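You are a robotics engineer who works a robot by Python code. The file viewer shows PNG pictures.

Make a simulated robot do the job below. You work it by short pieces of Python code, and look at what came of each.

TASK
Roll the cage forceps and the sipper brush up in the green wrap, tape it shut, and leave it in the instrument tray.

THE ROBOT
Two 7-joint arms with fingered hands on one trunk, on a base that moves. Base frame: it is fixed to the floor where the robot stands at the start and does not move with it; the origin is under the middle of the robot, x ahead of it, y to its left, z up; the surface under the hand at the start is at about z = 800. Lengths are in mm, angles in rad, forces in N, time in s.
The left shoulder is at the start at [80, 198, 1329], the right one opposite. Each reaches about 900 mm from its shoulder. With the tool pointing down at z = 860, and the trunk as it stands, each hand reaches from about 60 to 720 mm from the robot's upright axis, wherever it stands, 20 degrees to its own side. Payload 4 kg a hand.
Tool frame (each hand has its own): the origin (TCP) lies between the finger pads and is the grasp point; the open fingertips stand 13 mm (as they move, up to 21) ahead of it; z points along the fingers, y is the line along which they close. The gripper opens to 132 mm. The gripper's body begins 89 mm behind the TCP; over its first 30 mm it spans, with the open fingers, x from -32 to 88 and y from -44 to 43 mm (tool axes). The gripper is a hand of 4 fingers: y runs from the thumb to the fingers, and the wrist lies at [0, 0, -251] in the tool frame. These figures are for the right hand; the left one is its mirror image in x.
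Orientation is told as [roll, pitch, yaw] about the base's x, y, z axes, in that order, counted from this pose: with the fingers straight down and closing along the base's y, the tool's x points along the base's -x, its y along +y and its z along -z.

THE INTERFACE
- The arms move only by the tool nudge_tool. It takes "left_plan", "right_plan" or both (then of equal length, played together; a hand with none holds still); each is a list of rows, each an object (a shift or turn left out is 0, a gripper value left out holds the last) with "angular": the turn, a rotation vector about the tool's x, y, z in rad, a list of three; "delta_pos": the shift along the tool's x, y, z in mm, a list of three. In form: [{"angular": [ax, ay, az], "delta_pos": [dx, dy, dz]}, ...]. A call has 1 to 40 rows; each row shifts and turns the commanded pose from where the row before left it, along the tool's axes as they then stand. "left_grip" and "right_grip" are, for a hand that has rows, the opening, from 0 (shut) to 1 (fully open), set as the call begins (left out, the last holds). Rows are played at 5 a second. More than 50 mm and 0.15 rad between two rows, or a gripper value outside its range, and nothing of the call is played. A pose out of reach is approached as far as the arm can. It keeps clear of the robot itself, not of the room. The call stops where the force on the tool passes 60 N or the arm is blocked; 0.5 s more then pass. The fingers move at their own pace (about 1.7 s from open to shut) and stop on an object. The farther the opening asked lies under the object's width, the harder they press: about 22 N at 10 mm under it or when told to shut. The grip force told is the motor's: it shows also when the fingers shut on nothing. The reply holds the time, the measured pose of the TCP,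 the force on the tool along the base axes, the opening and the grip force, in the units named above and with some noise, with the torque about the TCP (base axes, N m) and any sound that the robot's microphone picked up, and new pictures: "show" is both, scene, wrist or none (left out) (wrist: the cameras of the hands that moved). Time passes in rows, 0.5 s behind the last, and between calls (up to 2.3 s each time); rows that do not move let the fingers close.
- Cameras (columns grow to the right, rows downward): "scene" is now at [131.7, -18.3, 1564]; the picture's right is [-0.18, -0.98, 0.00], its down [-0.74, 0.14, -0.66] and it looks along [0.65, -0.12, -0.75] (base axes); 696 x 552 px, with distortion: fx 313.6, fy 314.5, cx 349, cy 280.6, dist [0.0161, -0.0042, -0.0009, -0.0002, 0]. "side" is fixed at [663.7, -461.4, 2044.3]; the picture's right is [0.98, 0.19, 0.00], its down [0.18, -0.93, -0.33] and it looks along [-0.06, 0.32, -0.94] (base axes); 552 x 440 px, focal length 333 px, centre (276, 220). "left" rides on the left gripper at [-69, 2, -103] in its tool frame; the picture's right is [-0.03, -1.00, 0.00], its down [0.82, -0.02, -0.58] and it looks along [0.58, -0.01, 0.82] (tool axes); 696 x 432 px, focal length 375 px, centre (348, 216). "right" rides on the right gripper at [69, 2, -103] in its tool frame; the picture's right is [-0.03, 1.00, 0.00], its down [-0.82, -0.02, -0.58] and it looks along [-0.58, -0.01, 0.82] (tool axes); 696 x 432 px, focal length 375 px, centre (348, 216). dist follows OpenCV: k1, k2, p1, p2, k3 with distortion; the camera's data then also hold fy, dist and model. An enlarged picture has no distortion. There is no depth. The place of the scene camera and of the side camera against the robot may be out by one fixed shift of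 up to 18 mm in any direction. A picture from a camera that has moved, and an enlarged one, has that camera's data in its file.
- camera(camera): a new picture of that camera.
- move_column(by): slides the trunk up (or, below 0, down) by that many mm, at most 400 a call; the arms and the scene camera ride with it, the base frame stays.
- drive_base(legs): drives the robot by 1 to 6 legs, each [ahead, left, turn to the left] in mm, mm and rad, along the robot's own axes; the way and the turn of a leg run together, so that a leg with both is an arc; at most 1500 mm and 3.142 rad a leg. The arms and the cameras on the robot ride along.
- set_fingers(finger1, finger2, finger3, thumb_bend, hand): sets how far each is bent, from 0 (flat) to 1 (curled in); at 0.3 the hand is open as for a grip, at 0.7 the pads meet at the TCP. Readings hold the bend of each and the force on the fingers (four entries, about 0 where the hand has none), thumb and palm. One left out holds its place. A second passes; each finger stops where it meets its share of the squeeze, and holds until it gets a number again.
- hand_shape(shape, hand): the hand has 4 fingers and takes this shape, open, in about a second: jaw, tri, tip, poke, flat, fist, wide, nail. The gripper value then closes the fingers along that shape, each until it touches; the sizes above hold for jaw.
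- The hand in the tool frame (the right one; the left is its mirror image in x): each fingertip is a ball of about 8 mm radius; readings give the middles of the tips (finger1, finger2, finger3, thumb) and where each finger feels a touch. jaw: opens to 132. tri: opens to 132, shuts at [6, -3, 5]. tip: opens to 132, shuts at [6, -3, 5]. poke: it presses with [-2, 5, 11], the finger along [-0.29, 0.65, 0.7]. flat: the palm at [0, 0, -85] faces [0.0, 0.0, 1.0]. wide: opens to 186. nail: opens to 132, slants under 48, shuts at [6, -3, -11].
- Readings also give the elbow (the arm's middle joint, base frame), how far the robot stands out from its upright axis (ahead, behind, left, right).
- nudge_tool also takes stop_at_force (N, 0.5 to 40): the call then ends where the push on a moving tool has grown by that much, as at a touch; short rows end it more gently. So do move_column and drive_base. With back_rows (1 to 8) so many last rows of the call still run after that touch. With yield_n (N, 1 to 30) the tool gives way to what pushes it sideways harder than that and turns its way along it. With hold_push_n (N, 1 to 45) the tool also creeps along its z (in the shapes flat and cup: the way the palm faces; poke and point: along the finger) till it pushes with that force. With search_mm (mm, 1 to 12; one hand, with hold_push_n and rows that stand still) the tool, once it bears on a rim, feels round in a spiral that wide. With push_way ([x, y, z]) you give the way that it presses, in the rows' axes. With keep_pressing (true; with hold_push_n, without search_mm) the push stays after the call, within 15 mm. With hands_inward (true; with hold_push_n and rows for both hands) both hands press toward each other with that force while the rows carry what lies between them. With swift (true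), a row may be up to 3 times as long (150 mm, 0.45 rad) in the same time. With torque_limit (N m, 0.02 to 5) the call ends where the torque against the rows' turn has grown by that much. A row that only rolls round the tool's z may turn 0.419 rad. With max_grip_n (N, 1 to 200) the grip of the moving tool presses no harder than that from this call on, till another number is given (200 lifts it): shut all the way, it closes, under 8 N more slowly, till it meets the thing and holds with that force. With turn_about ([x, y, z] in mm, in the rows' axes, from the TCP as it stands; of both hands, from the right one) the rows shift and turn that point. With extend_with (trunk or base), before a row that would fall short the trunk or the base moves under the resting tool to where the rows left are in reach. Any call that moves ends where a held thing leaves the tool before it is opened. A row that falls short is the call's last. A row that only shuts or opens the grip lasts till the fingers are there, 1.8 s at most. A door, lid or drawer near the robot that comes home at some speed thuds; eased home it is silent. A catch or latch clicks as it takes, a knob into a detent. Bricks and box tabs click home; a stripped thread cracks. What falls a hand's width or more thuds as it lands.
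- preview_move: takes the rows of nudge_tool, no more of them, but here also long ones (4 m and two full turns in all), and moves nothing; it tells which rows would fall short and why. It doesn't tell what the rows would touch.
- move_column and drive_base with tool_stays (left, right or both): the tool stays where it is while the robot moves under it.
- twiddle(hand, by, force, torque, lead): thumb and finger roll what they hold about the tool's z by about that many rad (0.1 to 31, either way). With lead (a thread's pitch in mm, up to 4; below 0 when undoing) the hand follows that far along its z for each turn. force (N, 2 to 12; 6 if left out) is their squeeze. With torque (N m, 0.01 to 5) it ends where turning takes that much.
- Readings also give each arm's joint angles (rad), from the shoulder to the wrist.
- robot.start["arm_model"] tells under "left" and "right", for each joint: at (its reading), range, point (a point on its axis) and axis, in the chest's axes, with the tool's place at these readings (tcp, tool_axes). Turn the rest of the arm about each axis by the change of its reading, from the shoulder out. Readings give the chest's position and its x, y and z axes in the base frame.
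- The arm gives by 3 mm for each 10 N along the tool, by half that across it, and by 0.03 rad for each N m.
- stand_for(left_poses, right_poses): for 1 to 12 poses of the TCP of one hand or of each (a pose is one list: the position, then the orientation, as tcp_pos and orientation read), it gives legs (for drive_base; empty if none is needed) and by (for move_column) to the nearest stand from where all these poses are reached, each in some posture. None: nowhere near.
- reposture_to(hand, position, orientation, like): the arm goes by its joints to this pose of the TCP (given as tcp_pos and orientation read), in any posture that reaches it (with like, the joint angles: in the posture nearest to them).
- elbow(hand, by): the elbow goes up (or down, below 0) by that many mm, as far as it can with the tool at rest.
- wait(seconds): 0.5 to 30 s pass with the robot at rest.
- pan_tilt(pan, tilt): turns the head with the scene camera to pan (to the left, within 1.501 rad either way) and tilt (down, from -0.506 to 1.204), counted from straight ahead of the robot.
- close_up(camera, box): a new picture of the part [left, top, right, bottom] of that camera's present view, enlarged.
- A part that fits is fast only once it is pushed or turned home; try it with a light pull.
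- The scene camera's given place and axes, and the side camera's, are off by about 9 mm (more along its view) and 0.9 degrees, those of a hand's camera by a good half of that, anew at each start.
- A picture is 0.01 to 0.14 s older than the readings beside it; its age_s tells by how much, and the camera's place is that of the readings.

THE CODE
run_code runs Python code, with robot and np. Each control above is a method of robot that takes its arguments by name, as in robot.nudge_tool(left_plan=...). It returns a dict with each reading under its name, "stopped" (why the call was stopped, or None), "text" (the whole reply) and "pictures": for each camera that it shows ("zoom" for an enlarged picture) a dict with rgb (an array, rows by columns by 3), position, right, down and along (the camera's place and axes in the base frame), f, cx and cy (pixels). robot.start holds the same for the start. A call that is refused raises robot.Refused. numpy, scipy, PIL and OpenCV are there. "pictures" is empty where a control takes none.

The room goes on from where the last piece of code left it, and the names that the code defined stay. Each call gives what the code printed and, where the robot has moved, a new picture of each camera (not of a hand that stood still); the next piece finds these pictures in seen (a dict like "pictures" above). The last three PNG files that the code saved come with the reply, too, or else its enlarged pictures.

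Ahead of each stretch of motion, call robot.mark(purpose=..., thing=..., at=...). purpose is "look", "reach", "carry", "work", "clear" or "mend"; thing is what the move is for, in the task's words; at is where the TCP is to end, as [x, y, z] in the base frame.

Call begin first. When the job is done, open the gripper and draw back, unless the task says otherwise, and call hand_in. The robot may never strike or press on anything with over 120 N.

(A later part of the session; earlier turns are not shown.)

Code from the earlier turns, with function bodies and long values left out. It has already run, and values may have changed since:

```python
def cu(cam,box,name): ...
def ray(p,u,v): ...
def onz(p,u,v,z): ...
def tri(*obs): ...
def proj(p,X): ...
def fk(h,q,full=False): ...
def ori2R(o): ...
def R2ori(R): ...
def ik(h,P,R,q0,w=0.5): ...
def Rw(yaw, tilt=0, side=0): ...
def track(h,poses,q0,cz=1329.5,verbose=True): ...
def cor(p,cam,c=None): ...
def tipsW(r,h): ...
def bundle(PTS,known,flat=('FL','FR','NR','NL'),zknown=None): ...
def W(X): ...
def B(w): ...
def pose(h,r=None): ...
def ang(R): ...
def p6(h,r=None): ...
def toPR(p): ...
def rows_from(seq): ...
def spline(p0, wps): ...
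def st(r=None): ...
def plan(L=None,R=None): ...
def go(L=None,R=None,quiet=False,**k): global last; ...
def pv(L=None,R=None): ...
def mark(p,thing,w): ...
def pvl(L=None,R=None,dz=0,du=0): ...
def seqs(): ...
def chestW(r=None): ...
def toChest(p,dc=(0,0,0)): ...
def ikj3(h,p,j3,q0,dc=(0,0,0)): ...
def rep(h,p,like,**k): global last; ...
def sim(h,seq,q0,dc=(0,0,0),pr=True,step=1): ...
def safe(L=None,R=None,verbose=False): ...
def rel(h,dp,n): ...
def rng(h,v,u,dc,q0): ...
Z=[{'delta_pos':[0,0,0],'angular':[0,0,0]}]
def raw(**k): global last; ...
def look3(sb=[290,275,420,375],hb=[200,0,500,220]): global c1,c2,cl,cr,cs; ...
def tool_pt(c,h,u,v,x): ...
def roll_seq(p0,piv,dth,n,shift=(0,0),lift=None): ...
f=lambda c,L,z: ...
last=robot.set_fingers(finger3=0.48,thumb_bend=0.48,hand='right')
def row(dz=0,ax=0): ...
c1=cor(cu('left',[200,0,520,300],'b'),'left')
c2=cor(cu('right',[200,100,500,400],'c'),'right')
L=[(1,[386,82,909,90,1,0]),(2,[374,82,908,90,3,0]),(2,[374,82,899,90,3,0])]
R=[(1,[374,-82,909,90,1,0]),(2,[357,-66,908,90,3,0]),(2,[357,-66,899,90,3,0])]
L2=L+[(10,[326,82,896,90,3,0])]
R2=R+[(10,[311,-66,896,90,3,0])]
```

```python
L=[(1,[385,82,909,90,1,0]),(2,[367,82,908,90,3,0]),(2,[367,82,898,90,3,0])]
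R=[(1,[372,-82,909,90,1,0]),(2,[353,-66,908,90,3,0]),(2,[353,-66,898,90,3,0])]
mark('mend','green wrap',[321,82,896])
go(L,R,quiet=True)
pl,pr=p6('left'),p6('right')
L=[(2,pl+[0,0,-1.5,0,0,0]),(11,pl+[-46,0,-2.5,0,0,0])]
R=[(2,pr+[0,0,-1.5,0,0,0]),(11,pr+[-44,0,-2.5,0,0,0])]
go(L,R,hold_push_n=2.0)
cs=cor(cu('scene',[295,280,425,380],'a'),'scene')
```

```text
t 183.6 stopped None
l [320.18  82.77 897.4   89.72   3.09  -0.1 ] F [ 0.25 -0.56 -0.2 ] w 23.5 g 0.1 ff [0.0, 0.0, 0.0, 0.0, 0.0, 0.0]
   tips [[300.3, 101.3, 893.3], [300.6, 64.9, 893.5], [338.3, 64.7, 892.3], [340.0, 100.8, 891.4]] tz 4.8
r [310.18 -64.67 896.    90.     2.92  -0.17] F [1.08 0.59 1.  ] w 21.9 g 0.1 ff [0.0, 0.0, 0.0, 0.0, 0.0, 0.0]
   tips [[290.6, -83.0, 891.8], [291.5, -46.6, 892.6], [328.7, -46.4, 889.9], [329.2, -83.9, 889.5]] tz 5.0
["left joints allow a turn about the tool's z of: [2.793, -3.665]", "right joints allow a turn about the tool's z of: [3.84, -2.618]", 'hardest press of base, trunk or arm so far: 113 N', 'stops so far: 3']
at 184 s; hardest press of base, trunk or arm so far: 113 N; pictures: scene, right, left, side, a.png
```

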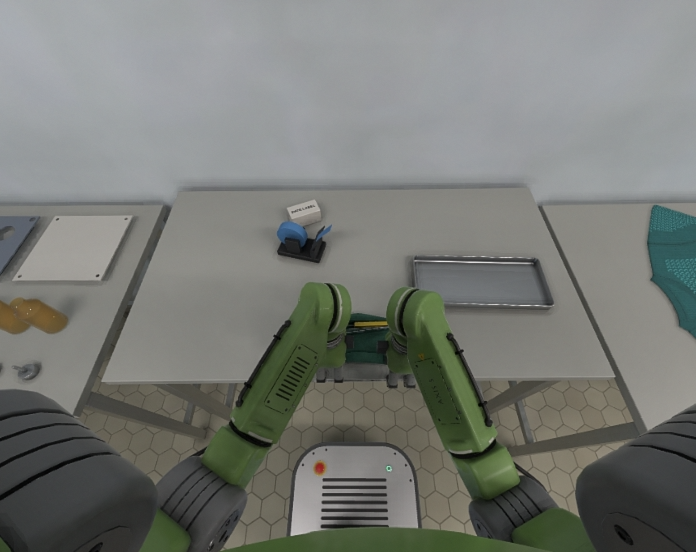

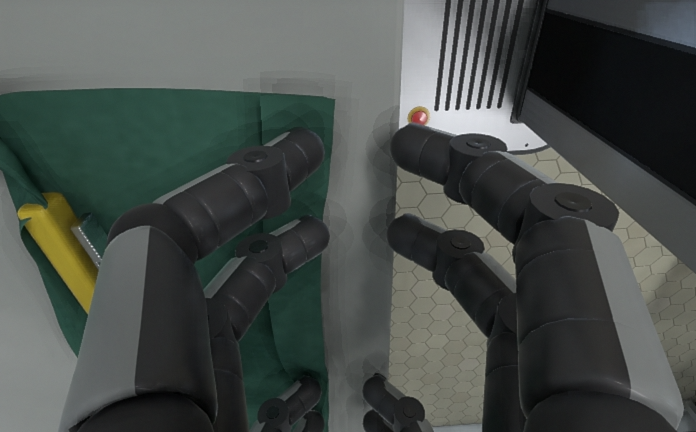

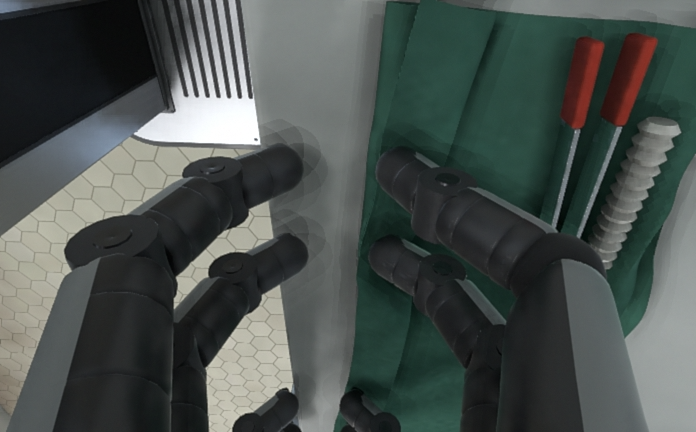

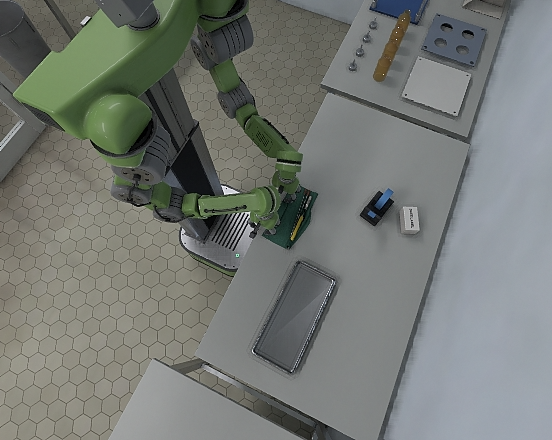

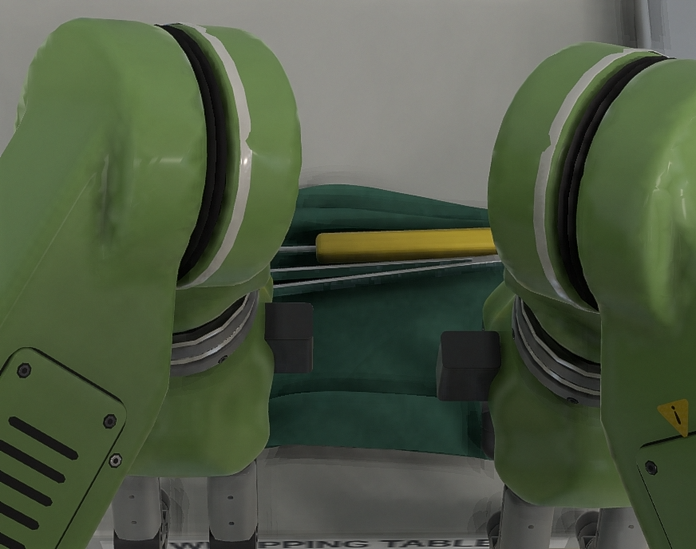

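```python
cl=cor(seen['left'],'left');cr=cor(seen['right'],'right')
print('scene handle far/near edge',f(cs,[(318,234),(490,228)],892),f(cs,[(318,262),(490,254)],885))
print('scene forceps arms',f(cs,[(272,268),(480,258),(500,258),(272,285)],892))
print('scene far boundary',f(cs,[(300,186),(340,184),(420,196),(488,208)],884))
print('left tips',f(cl,[(592,40),(641,36),(573,128),(614,124)],892),'bristle',f(cl,[(660,124),(603,262)],891))
print('right handle end',f(cr,[(22,212),(62,195),(90,305)],892),'forceps end',f(cr,[(75,228),(100,262)],892))
cd=cor(cu('side',[268,182,338,252],'a'),'side')
```

```text
scene handle far/near edge [[426.0, 31.0], [429.0, -48.0]] [[415.0, 31.0], [419.0, -48.0]]
scene forceps arms [[409.0, 52.0], [414.0, -43.0], [414.0, -52.0], [401.0, 52.0]]
scene far boundary [[455.0, 40.0], [456.0, 21.0], [450.0, -17.0], [444.0, -49.0]]
left tips [[383.0, 143.0], [394.0, 144.0], [386.0, 120.0], [397.0, 121.0]] bristle [[411.0, 121.0], [417.0, 68.0]]
right handle end [[427.0, -65.0], [411.0, -71.0], [425.0, -16.0]] forceps end [[413.0, -57.0], [411.0, -40.0]]
at 184 s; hardest press of base, trunk or arm so far: 113 N; pictures: a.png
```

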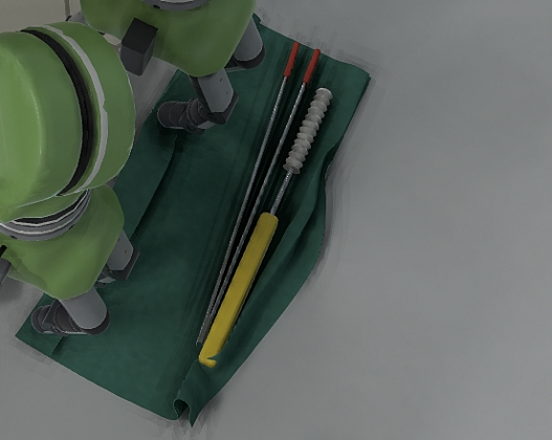

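```python
print('L near fold',f(cl,[(386,4),(372,130),(357,290),(350,380)],884),'old fold',f(cl,[(495,20),(455,140),(410,330),(395,390)],886))
print('R near fold',f(cr,[(334,98),(328,200),(323,350)],884),'old fold',f(cr,[(261,95),(268,220),(278,350)],886))
L=[(1,[323,83,907,90,3,0]),(3,[356,100,909,93,3,0]),(2,[357,100,900,93,3,0])]
R=[(1,[313,-64,907,90,3,0]),(3,[343,-54,909,93,3,0]),(2,[344,-54,900,93,3,0])]
print(safe(L,R))
```

```text
L near fold [[330.0, 149.0], [329.0, 113.0], [326.0, 39.0], [325.0, -32.0]] old fold [[359.0, 146.0], [355.0, 112.0], [352.0, 16.0], [350.0, -36.0]]
R near fold [[316.0, -98.0], [320.0, -58.0], [329.0, 38.0]] old fold [[339.0, -100.0], [344.0, -52.0], [352.0, 33.0]]
left J3y 235 J4 minx 72 miny 190 err 0.0 end q [-0.4  -0.6   1.12  1.25  2.32  2.31 -0.39]
right J3y 220 J4 minx 54 miny 193 err 0.0 end q [-0.38 -0.38  0.61  1.7   2.09  2.61 -0.74]
True
at 184 s; hardest press of base, trunk or arm so far: 113 N; pictures: scene, side
```

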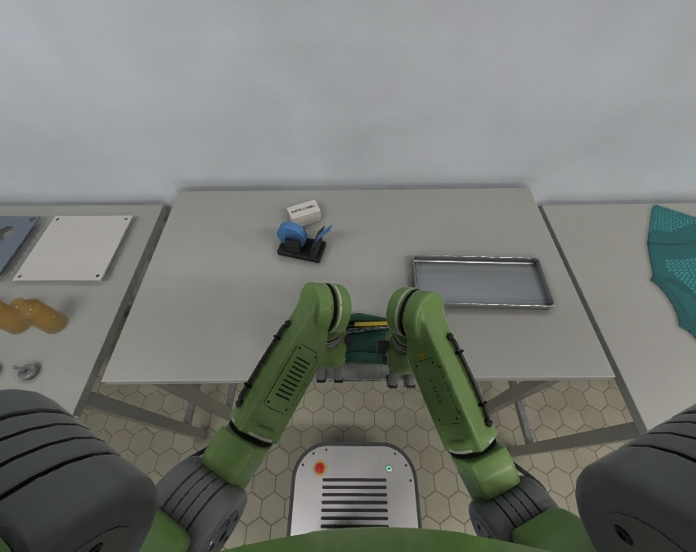

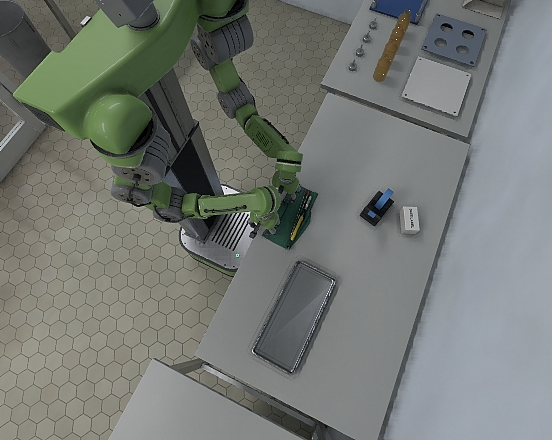

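```python
L=[(1,[323,83,907,90,3,0]),(3,[352,93,909,88,3,0]),(2,[353,93,899,88,3,0])]
R=[(1,[313,-64,907,90,3,0]),(3,[344,-54,909,87,3,0]),(2,[345,-54,899,87,3,0])]
mark('mend','green wrap',[353,93,896])
go(L,R,left_grip=0.18,right_grip=0.18,quiet=True)
raw(left_plan=[row(1.5),row(1.0)]+Z*2,right_plan=[row(1.5),row(1.0)]+Z*2,hold_push_n=4)
c1=cor(cu('left',[230,60,530,300],'b'),'left');c2=cor(cu('right',[200,60,500,300],'c'),'right')
```

```text
t 186.8 stopped None
l [353.95  93.16 895.9   88.17   2.64  -0.03] F [0.47 1.36 4.5 ] w 23.0 g 0.2 ff [0.0, 0.0, 0.0, 0.0, 0.0, 0.0]
   tips [[334.6, 112.2, 891.7], [334.0, 75.8, 891.8], [372.7, 74.4, 890.0], [374.3, 110.6, 890.0]] tz 5.0
r [345.86 -53.67 895.5   87.2    2.81   0.02] F [ 0.9  -0.28  3.9 ] w 24.8 g 0.0 ff [0.0, 0.0, 0.0, 0.0, 0.0, 0.0]
   tips [[324.5, -70.5, 891.1], [326.5, -34.9, 891.5], [366.2, -36.2, 889.2], [364.8, -73.7, 889.4]] tz 5.2
["left joints allow a turn about the tool's z of: [2.618, -3.665]", "right joints allow a turn about the tool's z of: [3.84, -2.618]", 'hardest press of base, trunk or arm so far: 113 N', 'stops so far: 3']
at 187 s; hardest press of base, trunk or arm so far: 113 N; pictures: scene, right, left, side, b.png, c.png
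```

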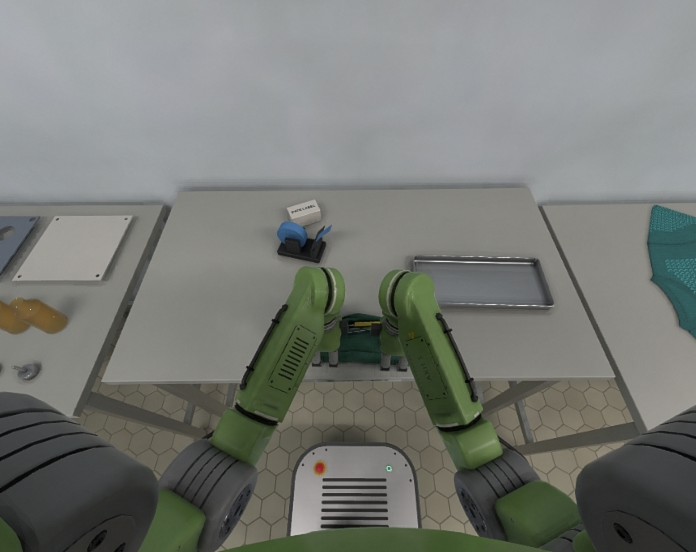

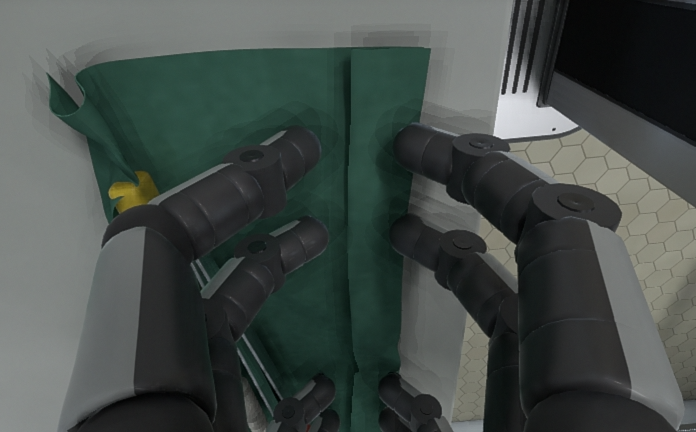

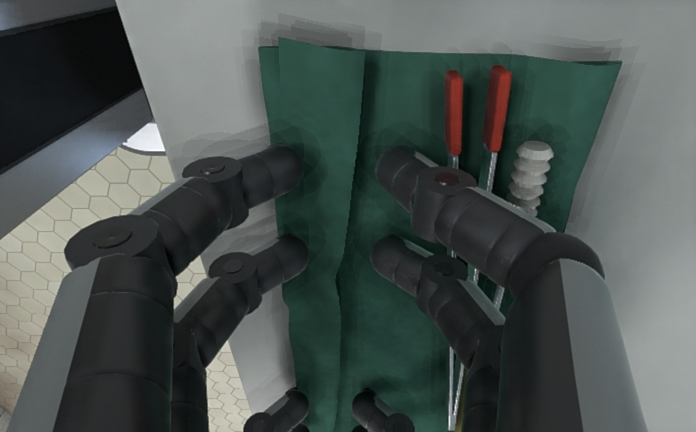

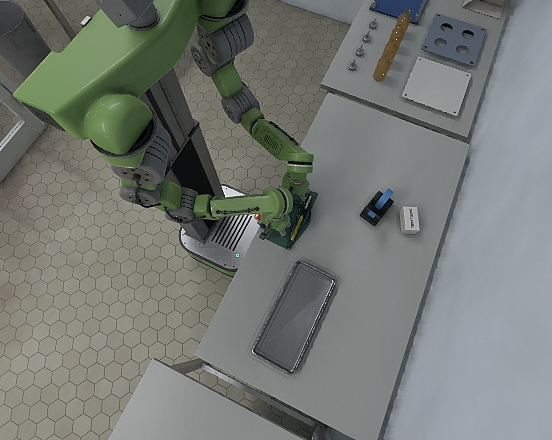

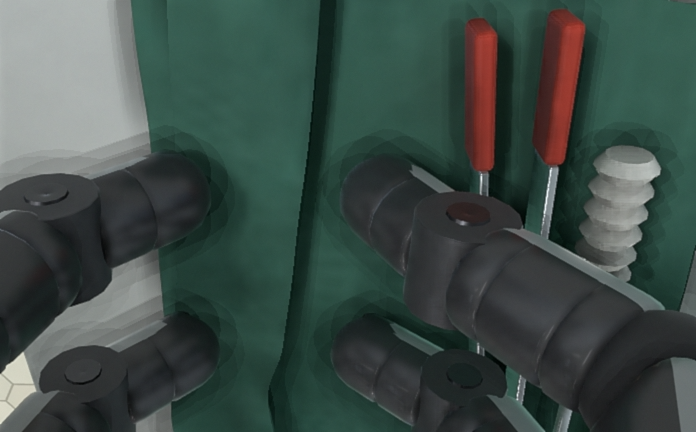

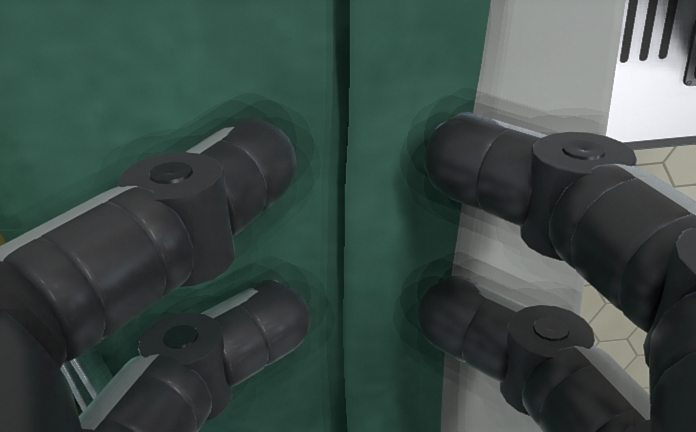

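```python
raw(left_plan=[row(1.4)]+Z*6,right_plan=[row(1.4)]+Z*6,left_grip=0,right_grip=0,hold_push_n=5,max_grip_n=14)
```

```text
t 188.7 stopped None
l [353.85  93.13 896.2   88.16   2.88  -0.31] F [ 0.34 -0.12  3.6 ] w 0.0 g 14.0 ff [0.1, 0.1, 0.0, 0.0, 0.0, 0.1]
   tips [[345.9, 111.4, 890.6], [344.5, 75.0, 890.1], [358.5, 74.6, 889.9], [360.0, 110.0, 889.7]] tz 6.2
r [344.74 -52.93 896.4   87.09   3.03   0.15] F [-0.56  0.58  5.  ] w 0.1 g 13.6 ff [0.0, 0.0, 0.0, 0.0, 0.0, 0.0]
   tips [[335.1, -70.7, 890.6], [338.8, -34.5, 891.3], [351.8, -34.9, 889.3], [349.5, -71.5, 889.3]] tz 6.4
["left joints allow a turn about the tool's z of: [2.618, -3.665]", "right joints allow a turn about the tool's z of: [3.84, -2.618]", 'hardest press of base, trunk or arm so far: 113 N', 'stops so far: 3']
at 189 s; hardest press of base, trunk or arm so far: 113 N; pictures: scene, right, left, side
```

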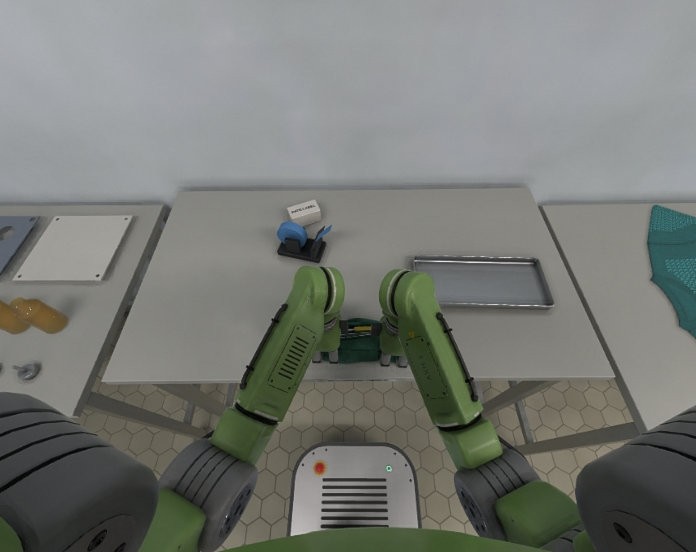

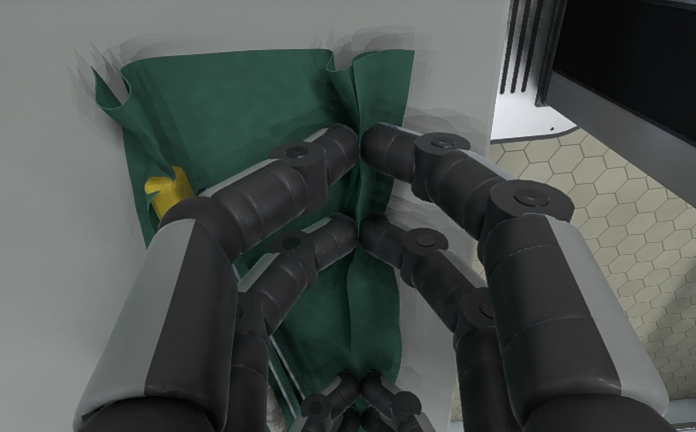

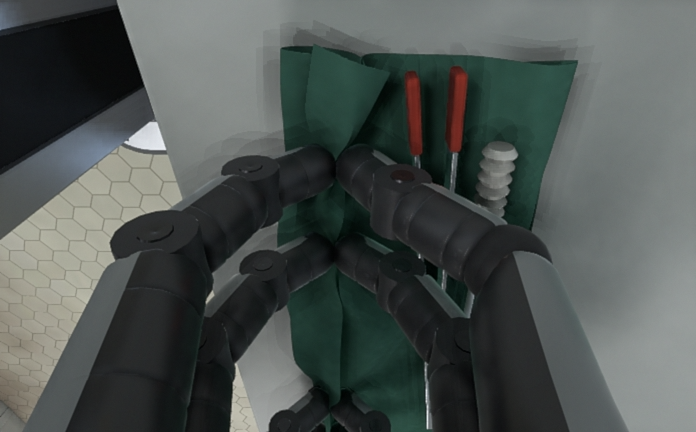

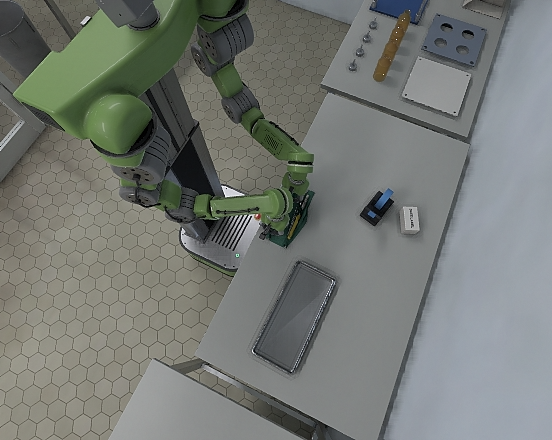

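```python
L=[(3,[362,93,915,89,2,0]),(7,[412,93,958,90,0,0])]
R=[(3,[356,-53,915,88,2,0]),(7,[416,-53,962,90,0,0])]
if safe(L,R):
    mark('mend','green wrap',[470,93,1050])
    go(L,R)
    cd=cor(cu('side',[275,185,345,255],'a'),'side')
```

```text
left J3y 226 J4 minx 93 miny 174 err 0.0 end q [-0.37 -0.48  1.26  1.11  2.21  2.43 -0.56]
right J3y 212 J4 minx 87 miny 173 err 0.0 end q [-0.32 -0.28  0.86  1.46  1.92  2.79 -0.9 ]
t 191.6 stopped None
l [412.35  93.15 957.2   89.78   0.34   0.06] F [ 0.14  0.24 -0.2 ] w 0.0 g 14.1 ff [0.1, 0.1, 0.1, 0.0, 0.0, 0.0]
   tips [[403.9, 111.3, 951.3], [403.8, 74.8, 950.5], [417.8, 74.8, 950.9], [419.6, 111.2, 951.6]] tz 6.1
r [415.4  -53.56 961.    89.72   0.12  -0.11] F [-0.88  0.6   0.2 ] w 0.1 g 14.1 ff [0.0, 0.0, 0.0, 0.0, 0.1, 0.2]
   tips [[406.9, -71.7, 954.8], [408.9, -35.4, 955.5], [422.0, -35.2, 954.2], [421.4, -71.9, 954.2]] tz 6.4
["left joints allow a turn about the tool's z of: [2.618, -3.84]", "right joints allow a turn about the tool's z of: [3.84, -2.443]", 'hardest press of base, trunk or arm so far: 113 N', 'stops so far: 3']
at 192 s; hardest press of base, trunk or arm so far: 113 N; pictures: scene, right, left, side, a.png
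```

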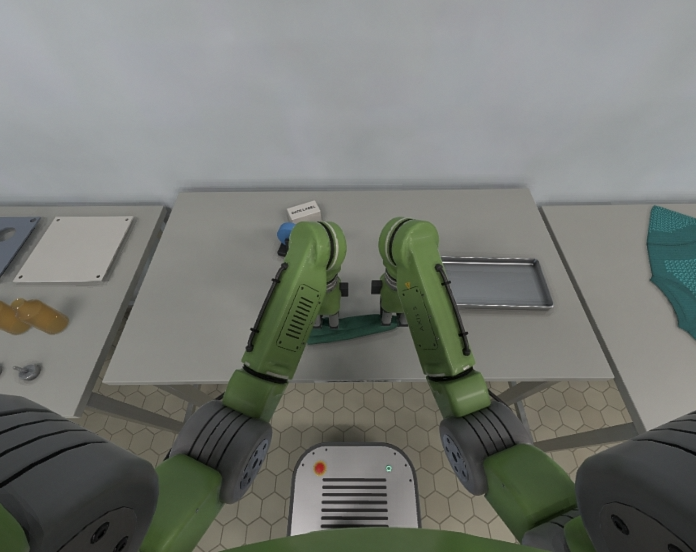

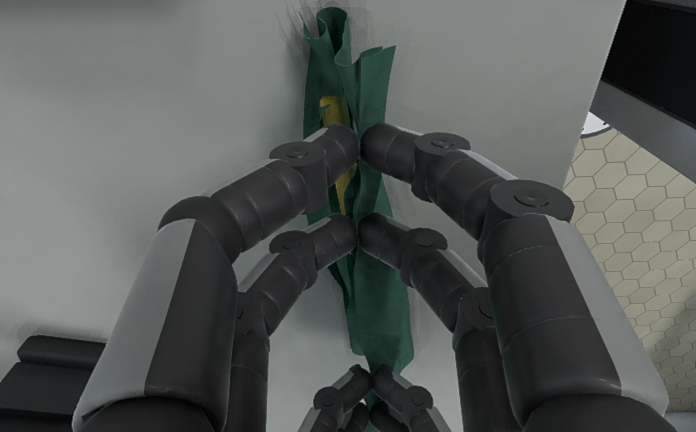

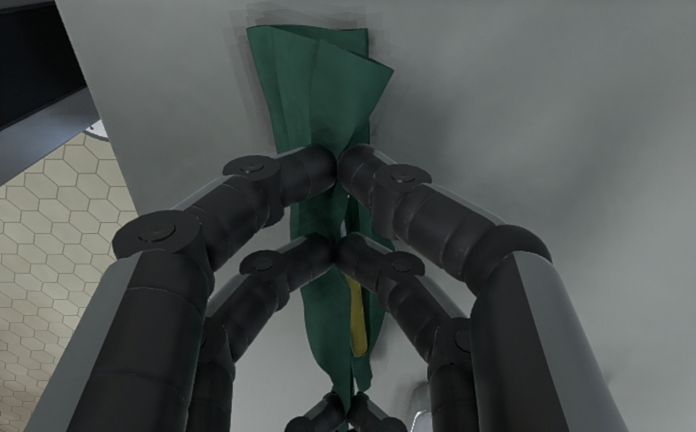

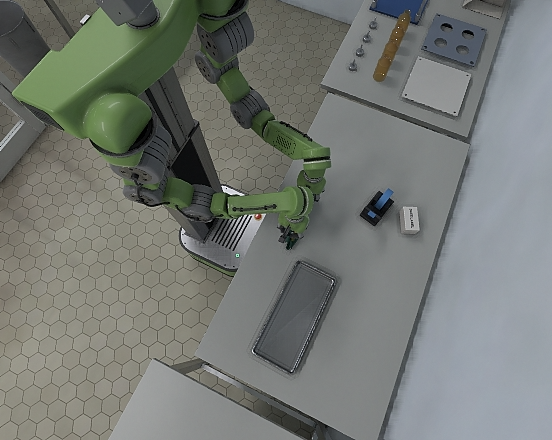

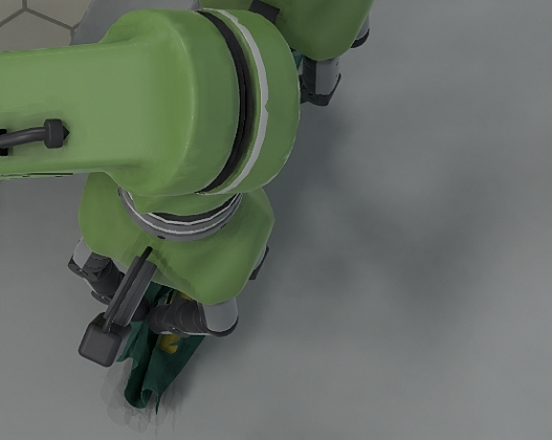

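```python
L=[(7,[462,93,982,90,0,0])]
R=[(7,[462,-53,980,90,0,0])]
if safe(L,R):
    go(L,R)
    c1=cor(cu('left',[200,0,500,190],'b'),'left');c2=cor(cu('right',[250,0,550,190],'c'),'right')
```

```text
left J3y 212 J4 minx 139 miny 161 err 0.0 end q [-0.33 -0.26  1.21  0.98  2.16  2.49 -0.65]
right J3y 204 J4 minx 146 miny 163 err 0.0 end q [-0.29 -0.13  0.88  1.29  1.94  2.76 -0.91]
t 196.8 stopped None
l [460.24  92.66 980.5   90.24  -0.46   0.12] F [-0.12  0.07 -0.5 ] w 0.0 g 14.1 ff [0.1, 0.0, 0.1, 0.0, 0.0, 0.1]
   tips [[451.7, 110.7, 974.5], [452.0, 74.2, 973.7], [466.0, 74.4, 974.3], [467.4, 110.8, 975.0]] tz 6.1
r [461.89 -52.66 978.7   90.01  -0.23  -0.17] F [ 0.41  0.   -0.1 ] w 0.1 g 14.0 ff [0.0, 0.0, 0.0, 0.1, 0.0, 0.1]
   tips [[453.5, -70.9, 972.4], [455.3, -34.6, 973.1], [468.4, -34.3, 971.9], [468.0, -71.0, 972.0]] tz 6.4
["left joints allow a turn about the tool's z of: [2.443, -3.84]", "right joints allow a turn about the tool's z of: [4.014, -2.443]", 'hardest press of base, trunk or arm so far: 113 N', 'stops so far: 3']
at 197 s; hardest press of base, trunk or arm so far: 113 N; pictures: scene, right, left, side, b.png, c.png
```

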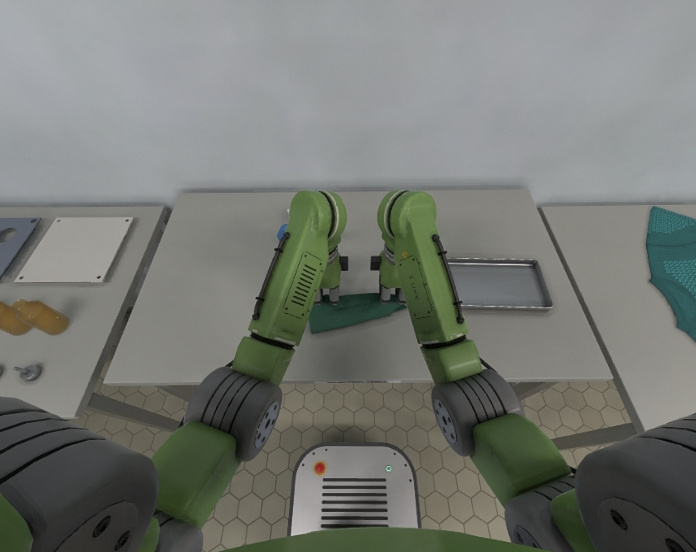

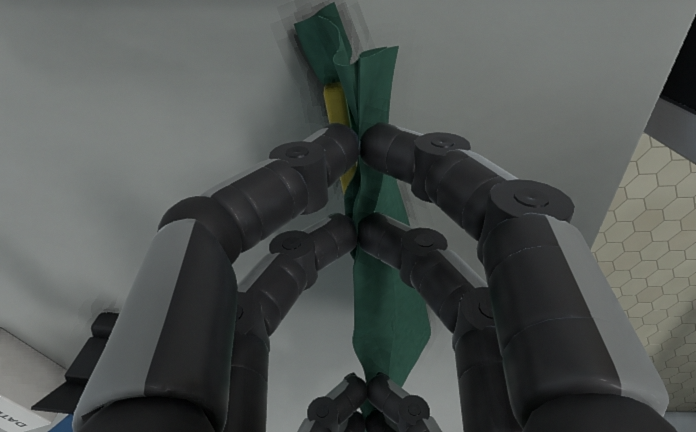

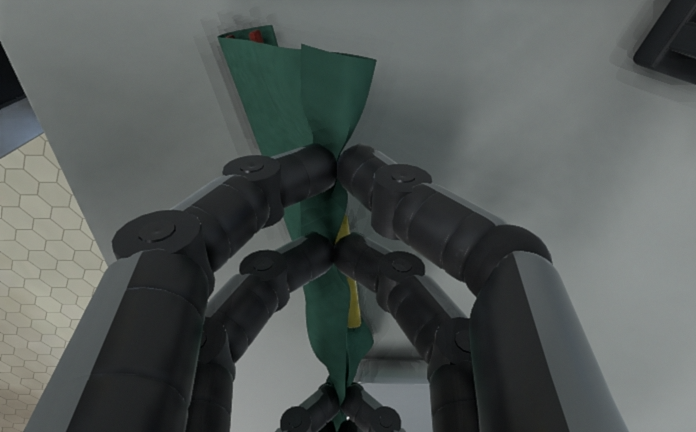

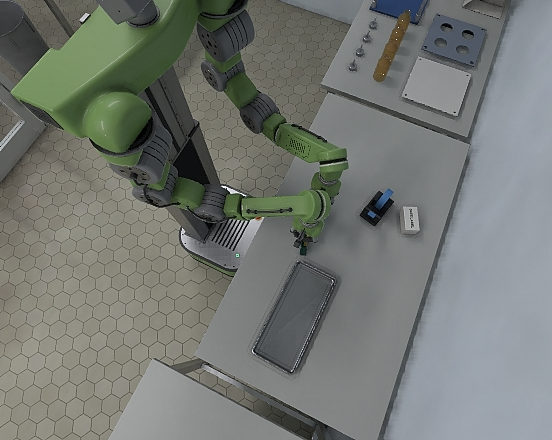

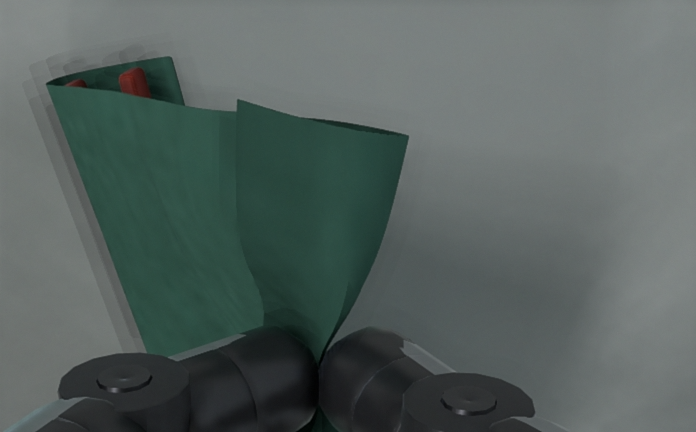

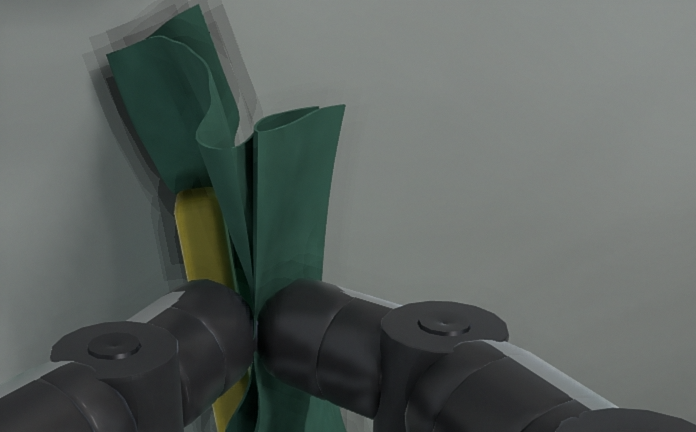

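```python
L=[(7,[478,90,1016,90,0,0])]
R=[(7,[466,-53,1004,90,0,0])]
if safe(L,R):
    go(L,R)
    c1=cor(cu('left',[180,0,480,190],'b'),'left');c2=cor(cu('right',[230,0,470,150],'c'),'right')
```

```text
left J3y 208 J4 minx 180 miny 156 err 0.0 end q [-0.32 -0.2   1.27  0.88  2.1   2.57 -0.71]
right J3y 204 J4 minx 187 miny 163 err 0.0 end q [-0.29 -0.17  1.02  1.19  1.9   2.8  -0.95]
t 198.5 stopped None
l [ 477.1    89.84 1018.2    89.78    0.29    0.12] F [ 0.39 -0.31  1.  ] w 0.0 g 14.4 ff [0.0, 0.0, 0.0, 0.1, 0.0, 0.0]
   tips [[468.6, 108.0, 1012.3], [468.6, 71.5, 1011.5], [482.6, 71.5, 1011.9], [484.3, 107.9, 1012.6]] tz 6.1
r [ 467.35  -53.4  1003.8    90.07    0.4    -0.12] F [-0.17  0.26  0.2 ] w 0.1 g 14.2 ff [0.0, 0.0, 0.0, 0.1, 0.1, 0.1]
   tips [[458.9, -71.6, 997.6], [460.7, -35.3, 998.3], [473.8, -35.0, 996.9], [473.4, -71.7, 997.0]] tz 6.4
["left joints allow a turn about the tool's z of: [2.443, -3.84]", "right joints allow a turn about the tool's z of: [4.014, -2.443]", 'hardest press of base, trunk or arm so far: 113 N', 'stops so far: 3']
at 199 s; hardest press of base, trunk or arm so far: 113 N; pictures: scene, right, left, side, b.png, c.png
```

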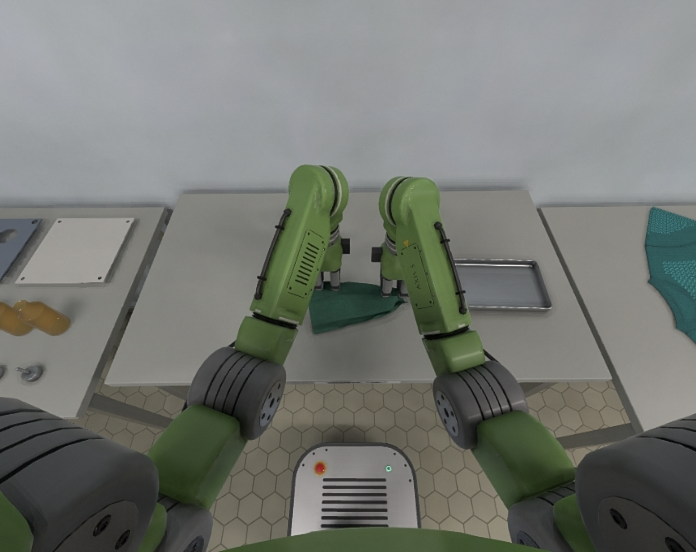

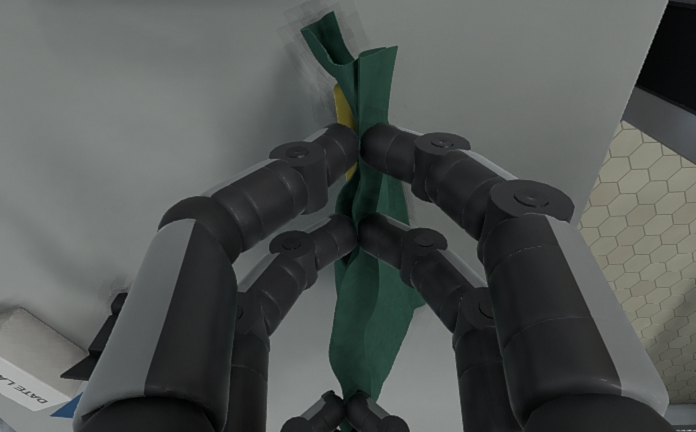

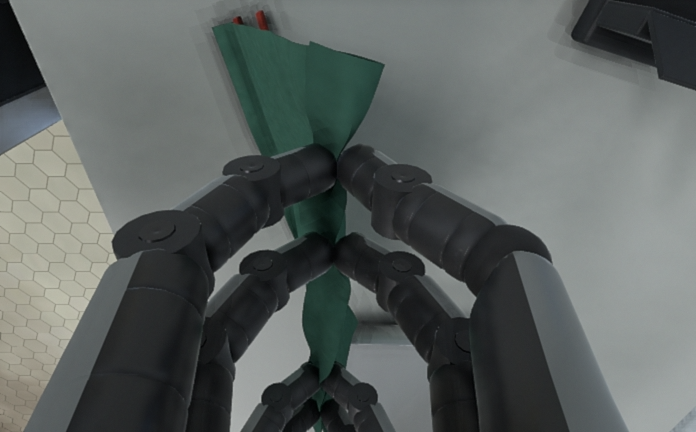

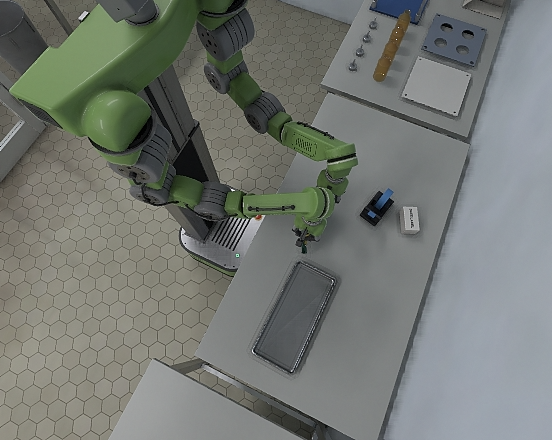

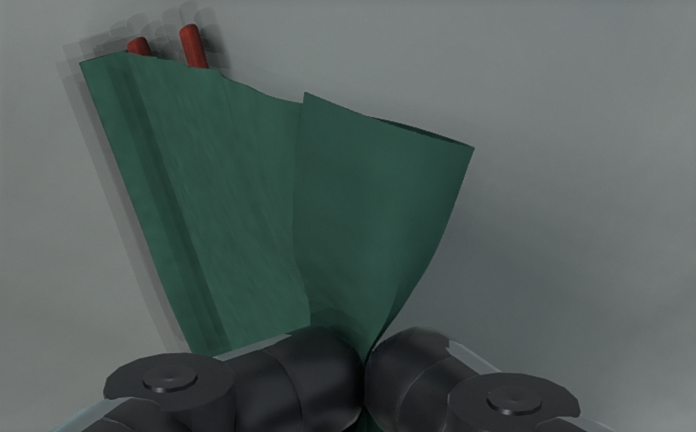

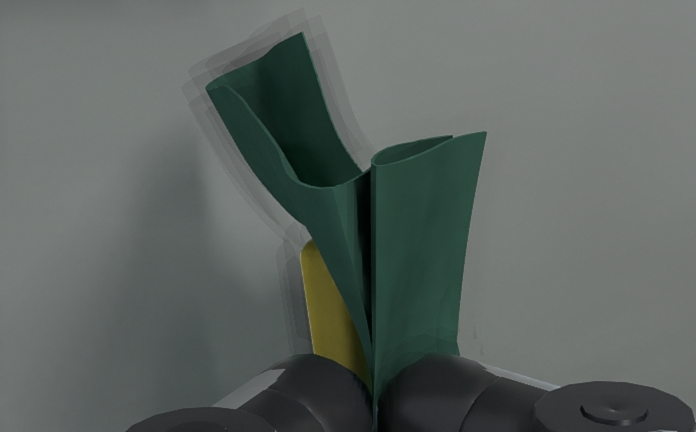

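```python
L=[(8,[425,92,1048,90,0,0])]
R=[(8,[435,-53,1044,90,0,0])]
if safe(L,R):
    go(L,R)
    cs=cor(cu('scene',[290,255,430,365],'a'),'scene')
```

```text
left J3y 208 J4 minx 158 miny 155 err 0.0 end q [-0.36 -0.47  1.52  0.98  1.96  2.73 -0.81]
right J3y 205 J4 minx 165 miny 163 err 0.0 end q [-0.31 -0.42  1.42  1.05  1.89  2.81 -0.94]
t 204.1 stopped None
l [ 424.78   92.27 1046.1    90.13    0.      0.17] F [-0.22  0.05 -0.3 ] w 0.0 g 13.8 ff [0.0, 0.0, 0.0, 0.1, 0.0, 0.1]
   tips [[416.2, 110.4, 1040.2], [416.4, 73.9, 1039.3], [430.4, 74.0, 1039.8], [431.9, 110.4, 1040.6]] tz 6.1
r [ 434.78  -53.76 1044.7    90.07    0.23    0.46] F [-0.17 -0.15  0.  ] w 0.1 g 14.4 ff [0.1, 0.0, 0.1, 0.1, 0.0, 0.1]
   tips [[426.4, -71.9, 1038.3], [428.1, -35.6, 1039.4], [441.2, -35.3, 1038.0], [440.9, -72.0, 1037.7]] tz 6.4
["left joints allow a turn about the tool's z of: [2.269, -3.84]", "right joints allow a turn about the tool's z of: [3.84, -2.269]", 'hardest press of base, trunk or arm so far: 113 N', 'stops so far: 3']
at 204 s; hardest press of base, trunk or arm so far: 113 N; pictures: scene, right, left, side, a.png
```

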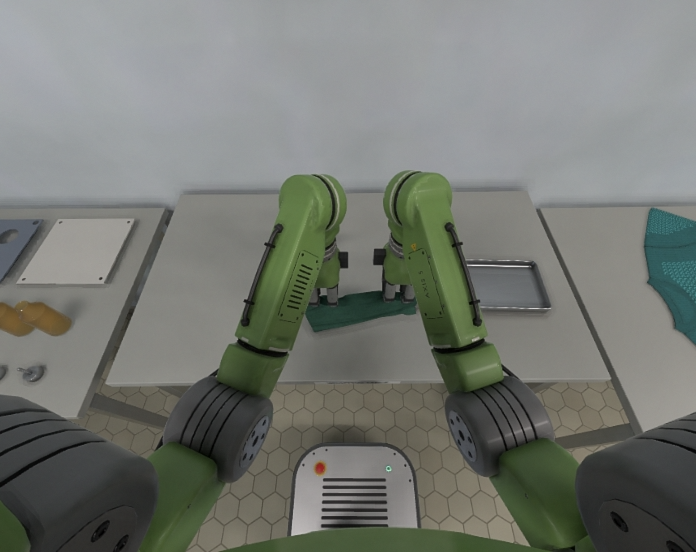

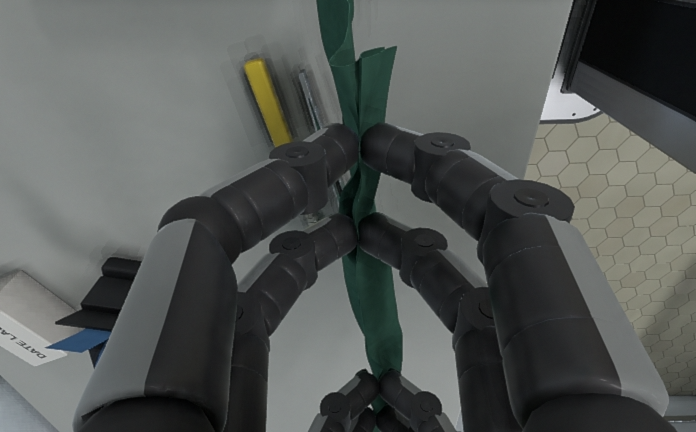

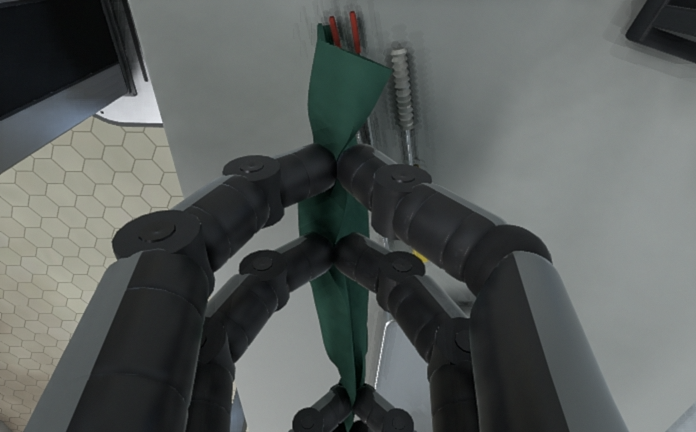

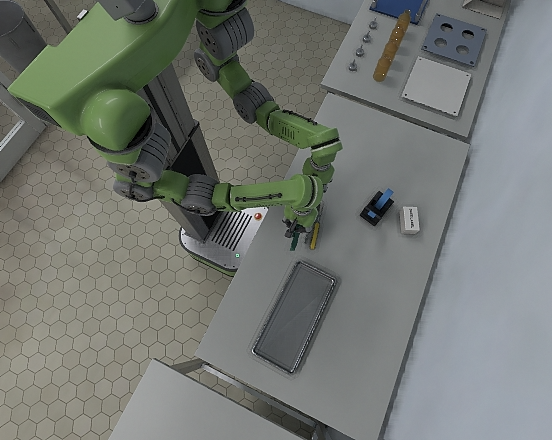

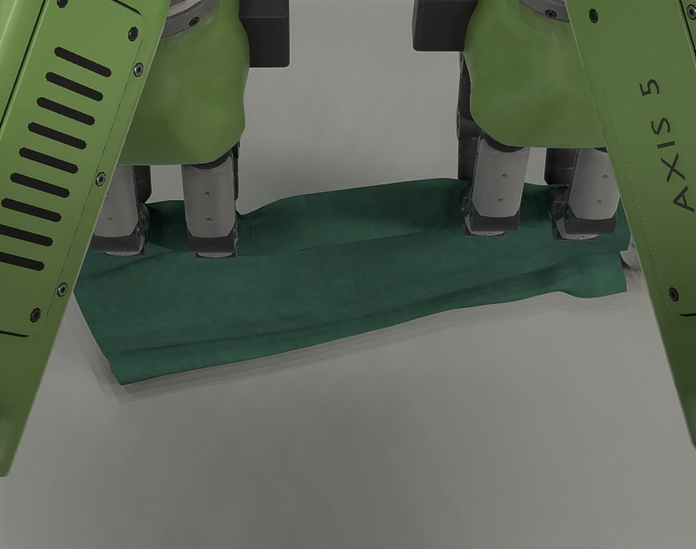

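```python
cl=cor(seen['left'],'left');cr=cor(seen['right'],'right')
print('tips',f(cl,[(331,17),(353,12)],890),'bristle',f(cl,[(400,50),(408,127),(420,257)],889))
print('handle',f(cr,[(253,60),(283,145)],891),'forceps end',f(cr,[(303,70),(322,125)],889))
print('sheet lower edge',f(cs,[(121,384),(300,345),(450,308),(560,292),(626,292)],882),f(cl,[(319,24)],882))
```

```text
tips [[419.0, 136.0], [432.0, 139.0]] bristle [[463.0, 118.0], [475.0, 65.0], [501.0, -61.0]]
handle [[501.0, -63.0], [489.0, -1.0]] forceps end [[468.0, -55.0], [458.0, -15.0]]
sheet lower edge [[412.0, 132.0], [434.0, 42.0], [455.0, -36.0], [464.0, -94.0], [464.0, -129.0]] [[411.0, 130.0]]
at 204 s; hardest press of base, trunk or arm so far: 113 N; pictures: none, as the robot has not moved
```

```python
L=[(3,[396,92,1046,90,0,0]),(5,[340,92,992,90,0,0]),(4,[292,92,944,90,0,0]),(4,[268,92,908,90,0,0])]
R=[(3,[410,-53,1040,90,0,0]),(5,[354,-53,982,90,0,0]),(4,[304,-53,934,90,0,0]),(4,[270,-53,906,90,0,0])]
print(safe(L,R,verbose=False))
print(chestW(), last['stands out'] if 'stands out' in last else '')
for h,w in (('left',L),('right',R)):
    o=sim(h,spline(p6(h),w),last[h+'_joint angles'],pr=False,step=4)
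    for x in o: print(h,x[0],np.round(x[2][2]),np.round(x[2][3]),np.round(x[2][4]))
```

```text
left J3y 224 J4 minx 22 miny 166 err 0.0 end q [-0.6  -0.77  0.86  1.73  2.3   2.3  -0.24]
right J3y 217 J4 minx 12 miny 170 err 0.0 end q [-0.52 -0.75  0.76  1.82  2.29  2.32 -0.33]
True
(array([  -4.61,   29.08, 1402.4 ]), array([[ 1., -0.,  0.],
       [ 0.,  1., -0.],
       [-0.,  0.,  1.]])) [502.0, 275.0, 296.0, 287.0]
left [-0.37 -0.45  1.47  1.01  1.94  2.75 -0.83] [   8.  224. -151.] [ 160.  166. -208.] [ 256.  129. -196.]
left [-0.38 -0.5   1.49  1.04  1.94  2.76 -0.83] [   2.  227. -148.] [ 152.  168. -208.] [ 248.  130. -197.]
left [-0.38 -0.54  1.51  1.07  1.93  2.77 -0.83] [  -4.  230. -144.] [ 143.  171. -209.] [ 239.  132. -198.]
left [-0.4  -0.59  1.52  1.1   1.93  2.78 -0.82] [ -10.  234. -140.] [ 135.  174. -210.] [ 230.  134. -198.]
left [-0.41 -0.63  1.52  1.15  1.93  2.77 -0.81] [ -15.  237. -135.] [ 125.  177. -214.] [ 220.  136. -202.]
left [-0.42 -0.67  1.47  1.22  1.95  2.75 -0.78] [ -19.  240. -132.] [ 115.  181. -222.] [ 210.  138. -210.]
left [-0.43 -0.69  1.41  1.3   1.97  2.72 -0.73] [ -21.  243. -130.] [ 105.  185. -232.] [ 199.  141. -222.]
left [-0.45 -0.7   1.33  1.38  2.01  2.68 -0.68] [ -22.  245. -128.] [  94.  189. -242.] [ 187.  144. -233.]
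left [-0.47 -0.72  1.27  1.44  2.04  2.64 -0.63] [ -23.  248. -126.] [  83.  195. -251.] [ 176.  148. -244.]
left [-0.49 -0.74  1.2   1.51  2.08  2.6  -0.58] [ -24.  251. -124.] [  72.  200. -258.] [ 164.  152. -252.]
left [-0.51 -0.75  1.14  1.57  2.11  2.56 -0.52] [ -24.  254. -123.] [  60.  207. -265.] [ 151.  156. -261.]
left [-0.53 -0.76  1.07  1.62  2.15  2.51 -0.46] [ -24.  257. -121.] [  50.  214. -270.] [ 140.  161. -269.]
left [-0.55 -0.77  1.02  1.66  2.19  2.46 -0.41] [ -24.  259. -121.] [  42.  219. -274.] [ 130.  165. -276.]
left [-0.57 -0.77  0.97  1.69  2.22  2.42 -0.36] [ -23.  261. -120.] [  35.  224. -278.] [ 123.  168. -281.]
left [-0.58 -0.77  0.93  1.71  2.25  2.38 -0.31] [ -22.  262. -120.] [  30.  229. -280.] [ 117.  172. -286.]
left [-0.59 -0.77  0.89  1.72  2.28  2.34 -0.27] [ -21.  263. -120.] [  26.  232. -283.] [ 112.  174. -291.]
left [-0.6  -0.77  0.86  1.73  2.3   2.3  -0.24] [ -20.  264. -121.] [  22.  235. -285.] [ 108.  177. -295.]
right [-0.3  -0.41  1.41  1.05  1.9   2.81 -0.95] [  12. -217. -154.] [ 166. -170. -214.] [ 264. -139. -201.]
right [-0.31 -0.45  1.43  1.07  1.9   2.81 -0.94] [   6. -219. -151.] [ 159. -171. -215.] [ 257. -140. -202.]
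right [-0.32 -0.49  1.44  1.1   1.89  2.81 -0.93] [   1. -222. -148.] [ 151. -173. -216.] [ 249. -140. -203.]
right [-0.33 -0.53  1.44  1.14  1.89  2.81 -0.92] [  -4. -224. -145.] [ 143. -175. -219.] [ 240. -142. -206.]
right [-0.34 -0.57  1.42  1.19  1.9   2.8  -0.91] [  -9. -227. -141.] [ 133. -177. -224.] [ 231. -143. -211.]
right [-0.35 -0.59  1.37  1.26  1.92  2.78 -0.88] [ -12. -229. -139.] [ 123. -180. -233.] [ 220. -145. -221.]
right [-0.36 -0.61  1.3   1.34  1.95  2.75 -0.83] [ -15. -231. -137.] [ 111. -184. -244.] [ 208. -148. -233.]
right [-0.37 -0.63  1.22  1.42  1.99  2.71 -0.78] [ -16. -233. -135.] [ 100. -188. -254.] [ 196. -150. -245.]
right [-0.39 -0.64  1.15  1.49  2.02  2.66 -0.73] [ -17. -235. -134.] [  88. -193. -263.] [ 184. -153. -255.]
right [-0.4  -0.66  1.09  1.56  2.06  2.62 -0.68] [ -19. -237. -132.] [  76. -198. -270.] [ 171. -157. -264.]
right [-0.42 -0.68  1.02  1.62  2.11  2.57 -0.62] [ -20. -240. -131.] [  63. -203. -277.] [ 158. -161. -273.]
right [-0.44 -0.69  0.95  1.67  2.15  2.51 -0.55] [ -21. -243. -129.] [  51. -209. -282.] [ 145. -165. -280.]
right [-0.46 -0.7   0.9   1.71  2.18  2.47 -0.5 ] [ -21. -245. -128.] [  40. -215. -285.] [ 134. -169. -286.]
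right [-0.48 -0.72  0.86  1.75  2.21  2.42 -0.45] [ -22. -248. -126.] [  32. -220. -287.] [ 124. -173. -291.]
right [-0.49 -0.73  0.82  1.77  2.24  2.39 -0.41] [ -22. -250. -125.] [  24. -225. -289.] [ 116. -176. -294.]
right [-0.51 -0.74  0.79  1.8   2.27  2.35 -0.37] [ -22. -252. -124.] [  17. -230. -290.] [ 108. -180. -297.]
right [-0.52 -0.75  0.76  1.82  2.29  2.32 -0.33] [ -22. -254. -123.] [  12. -235. -290.] [ 102. -183. -299.]
at 206 s; hardest press of base, trunk or arm so far: 113 N; pictures: scene, side
```

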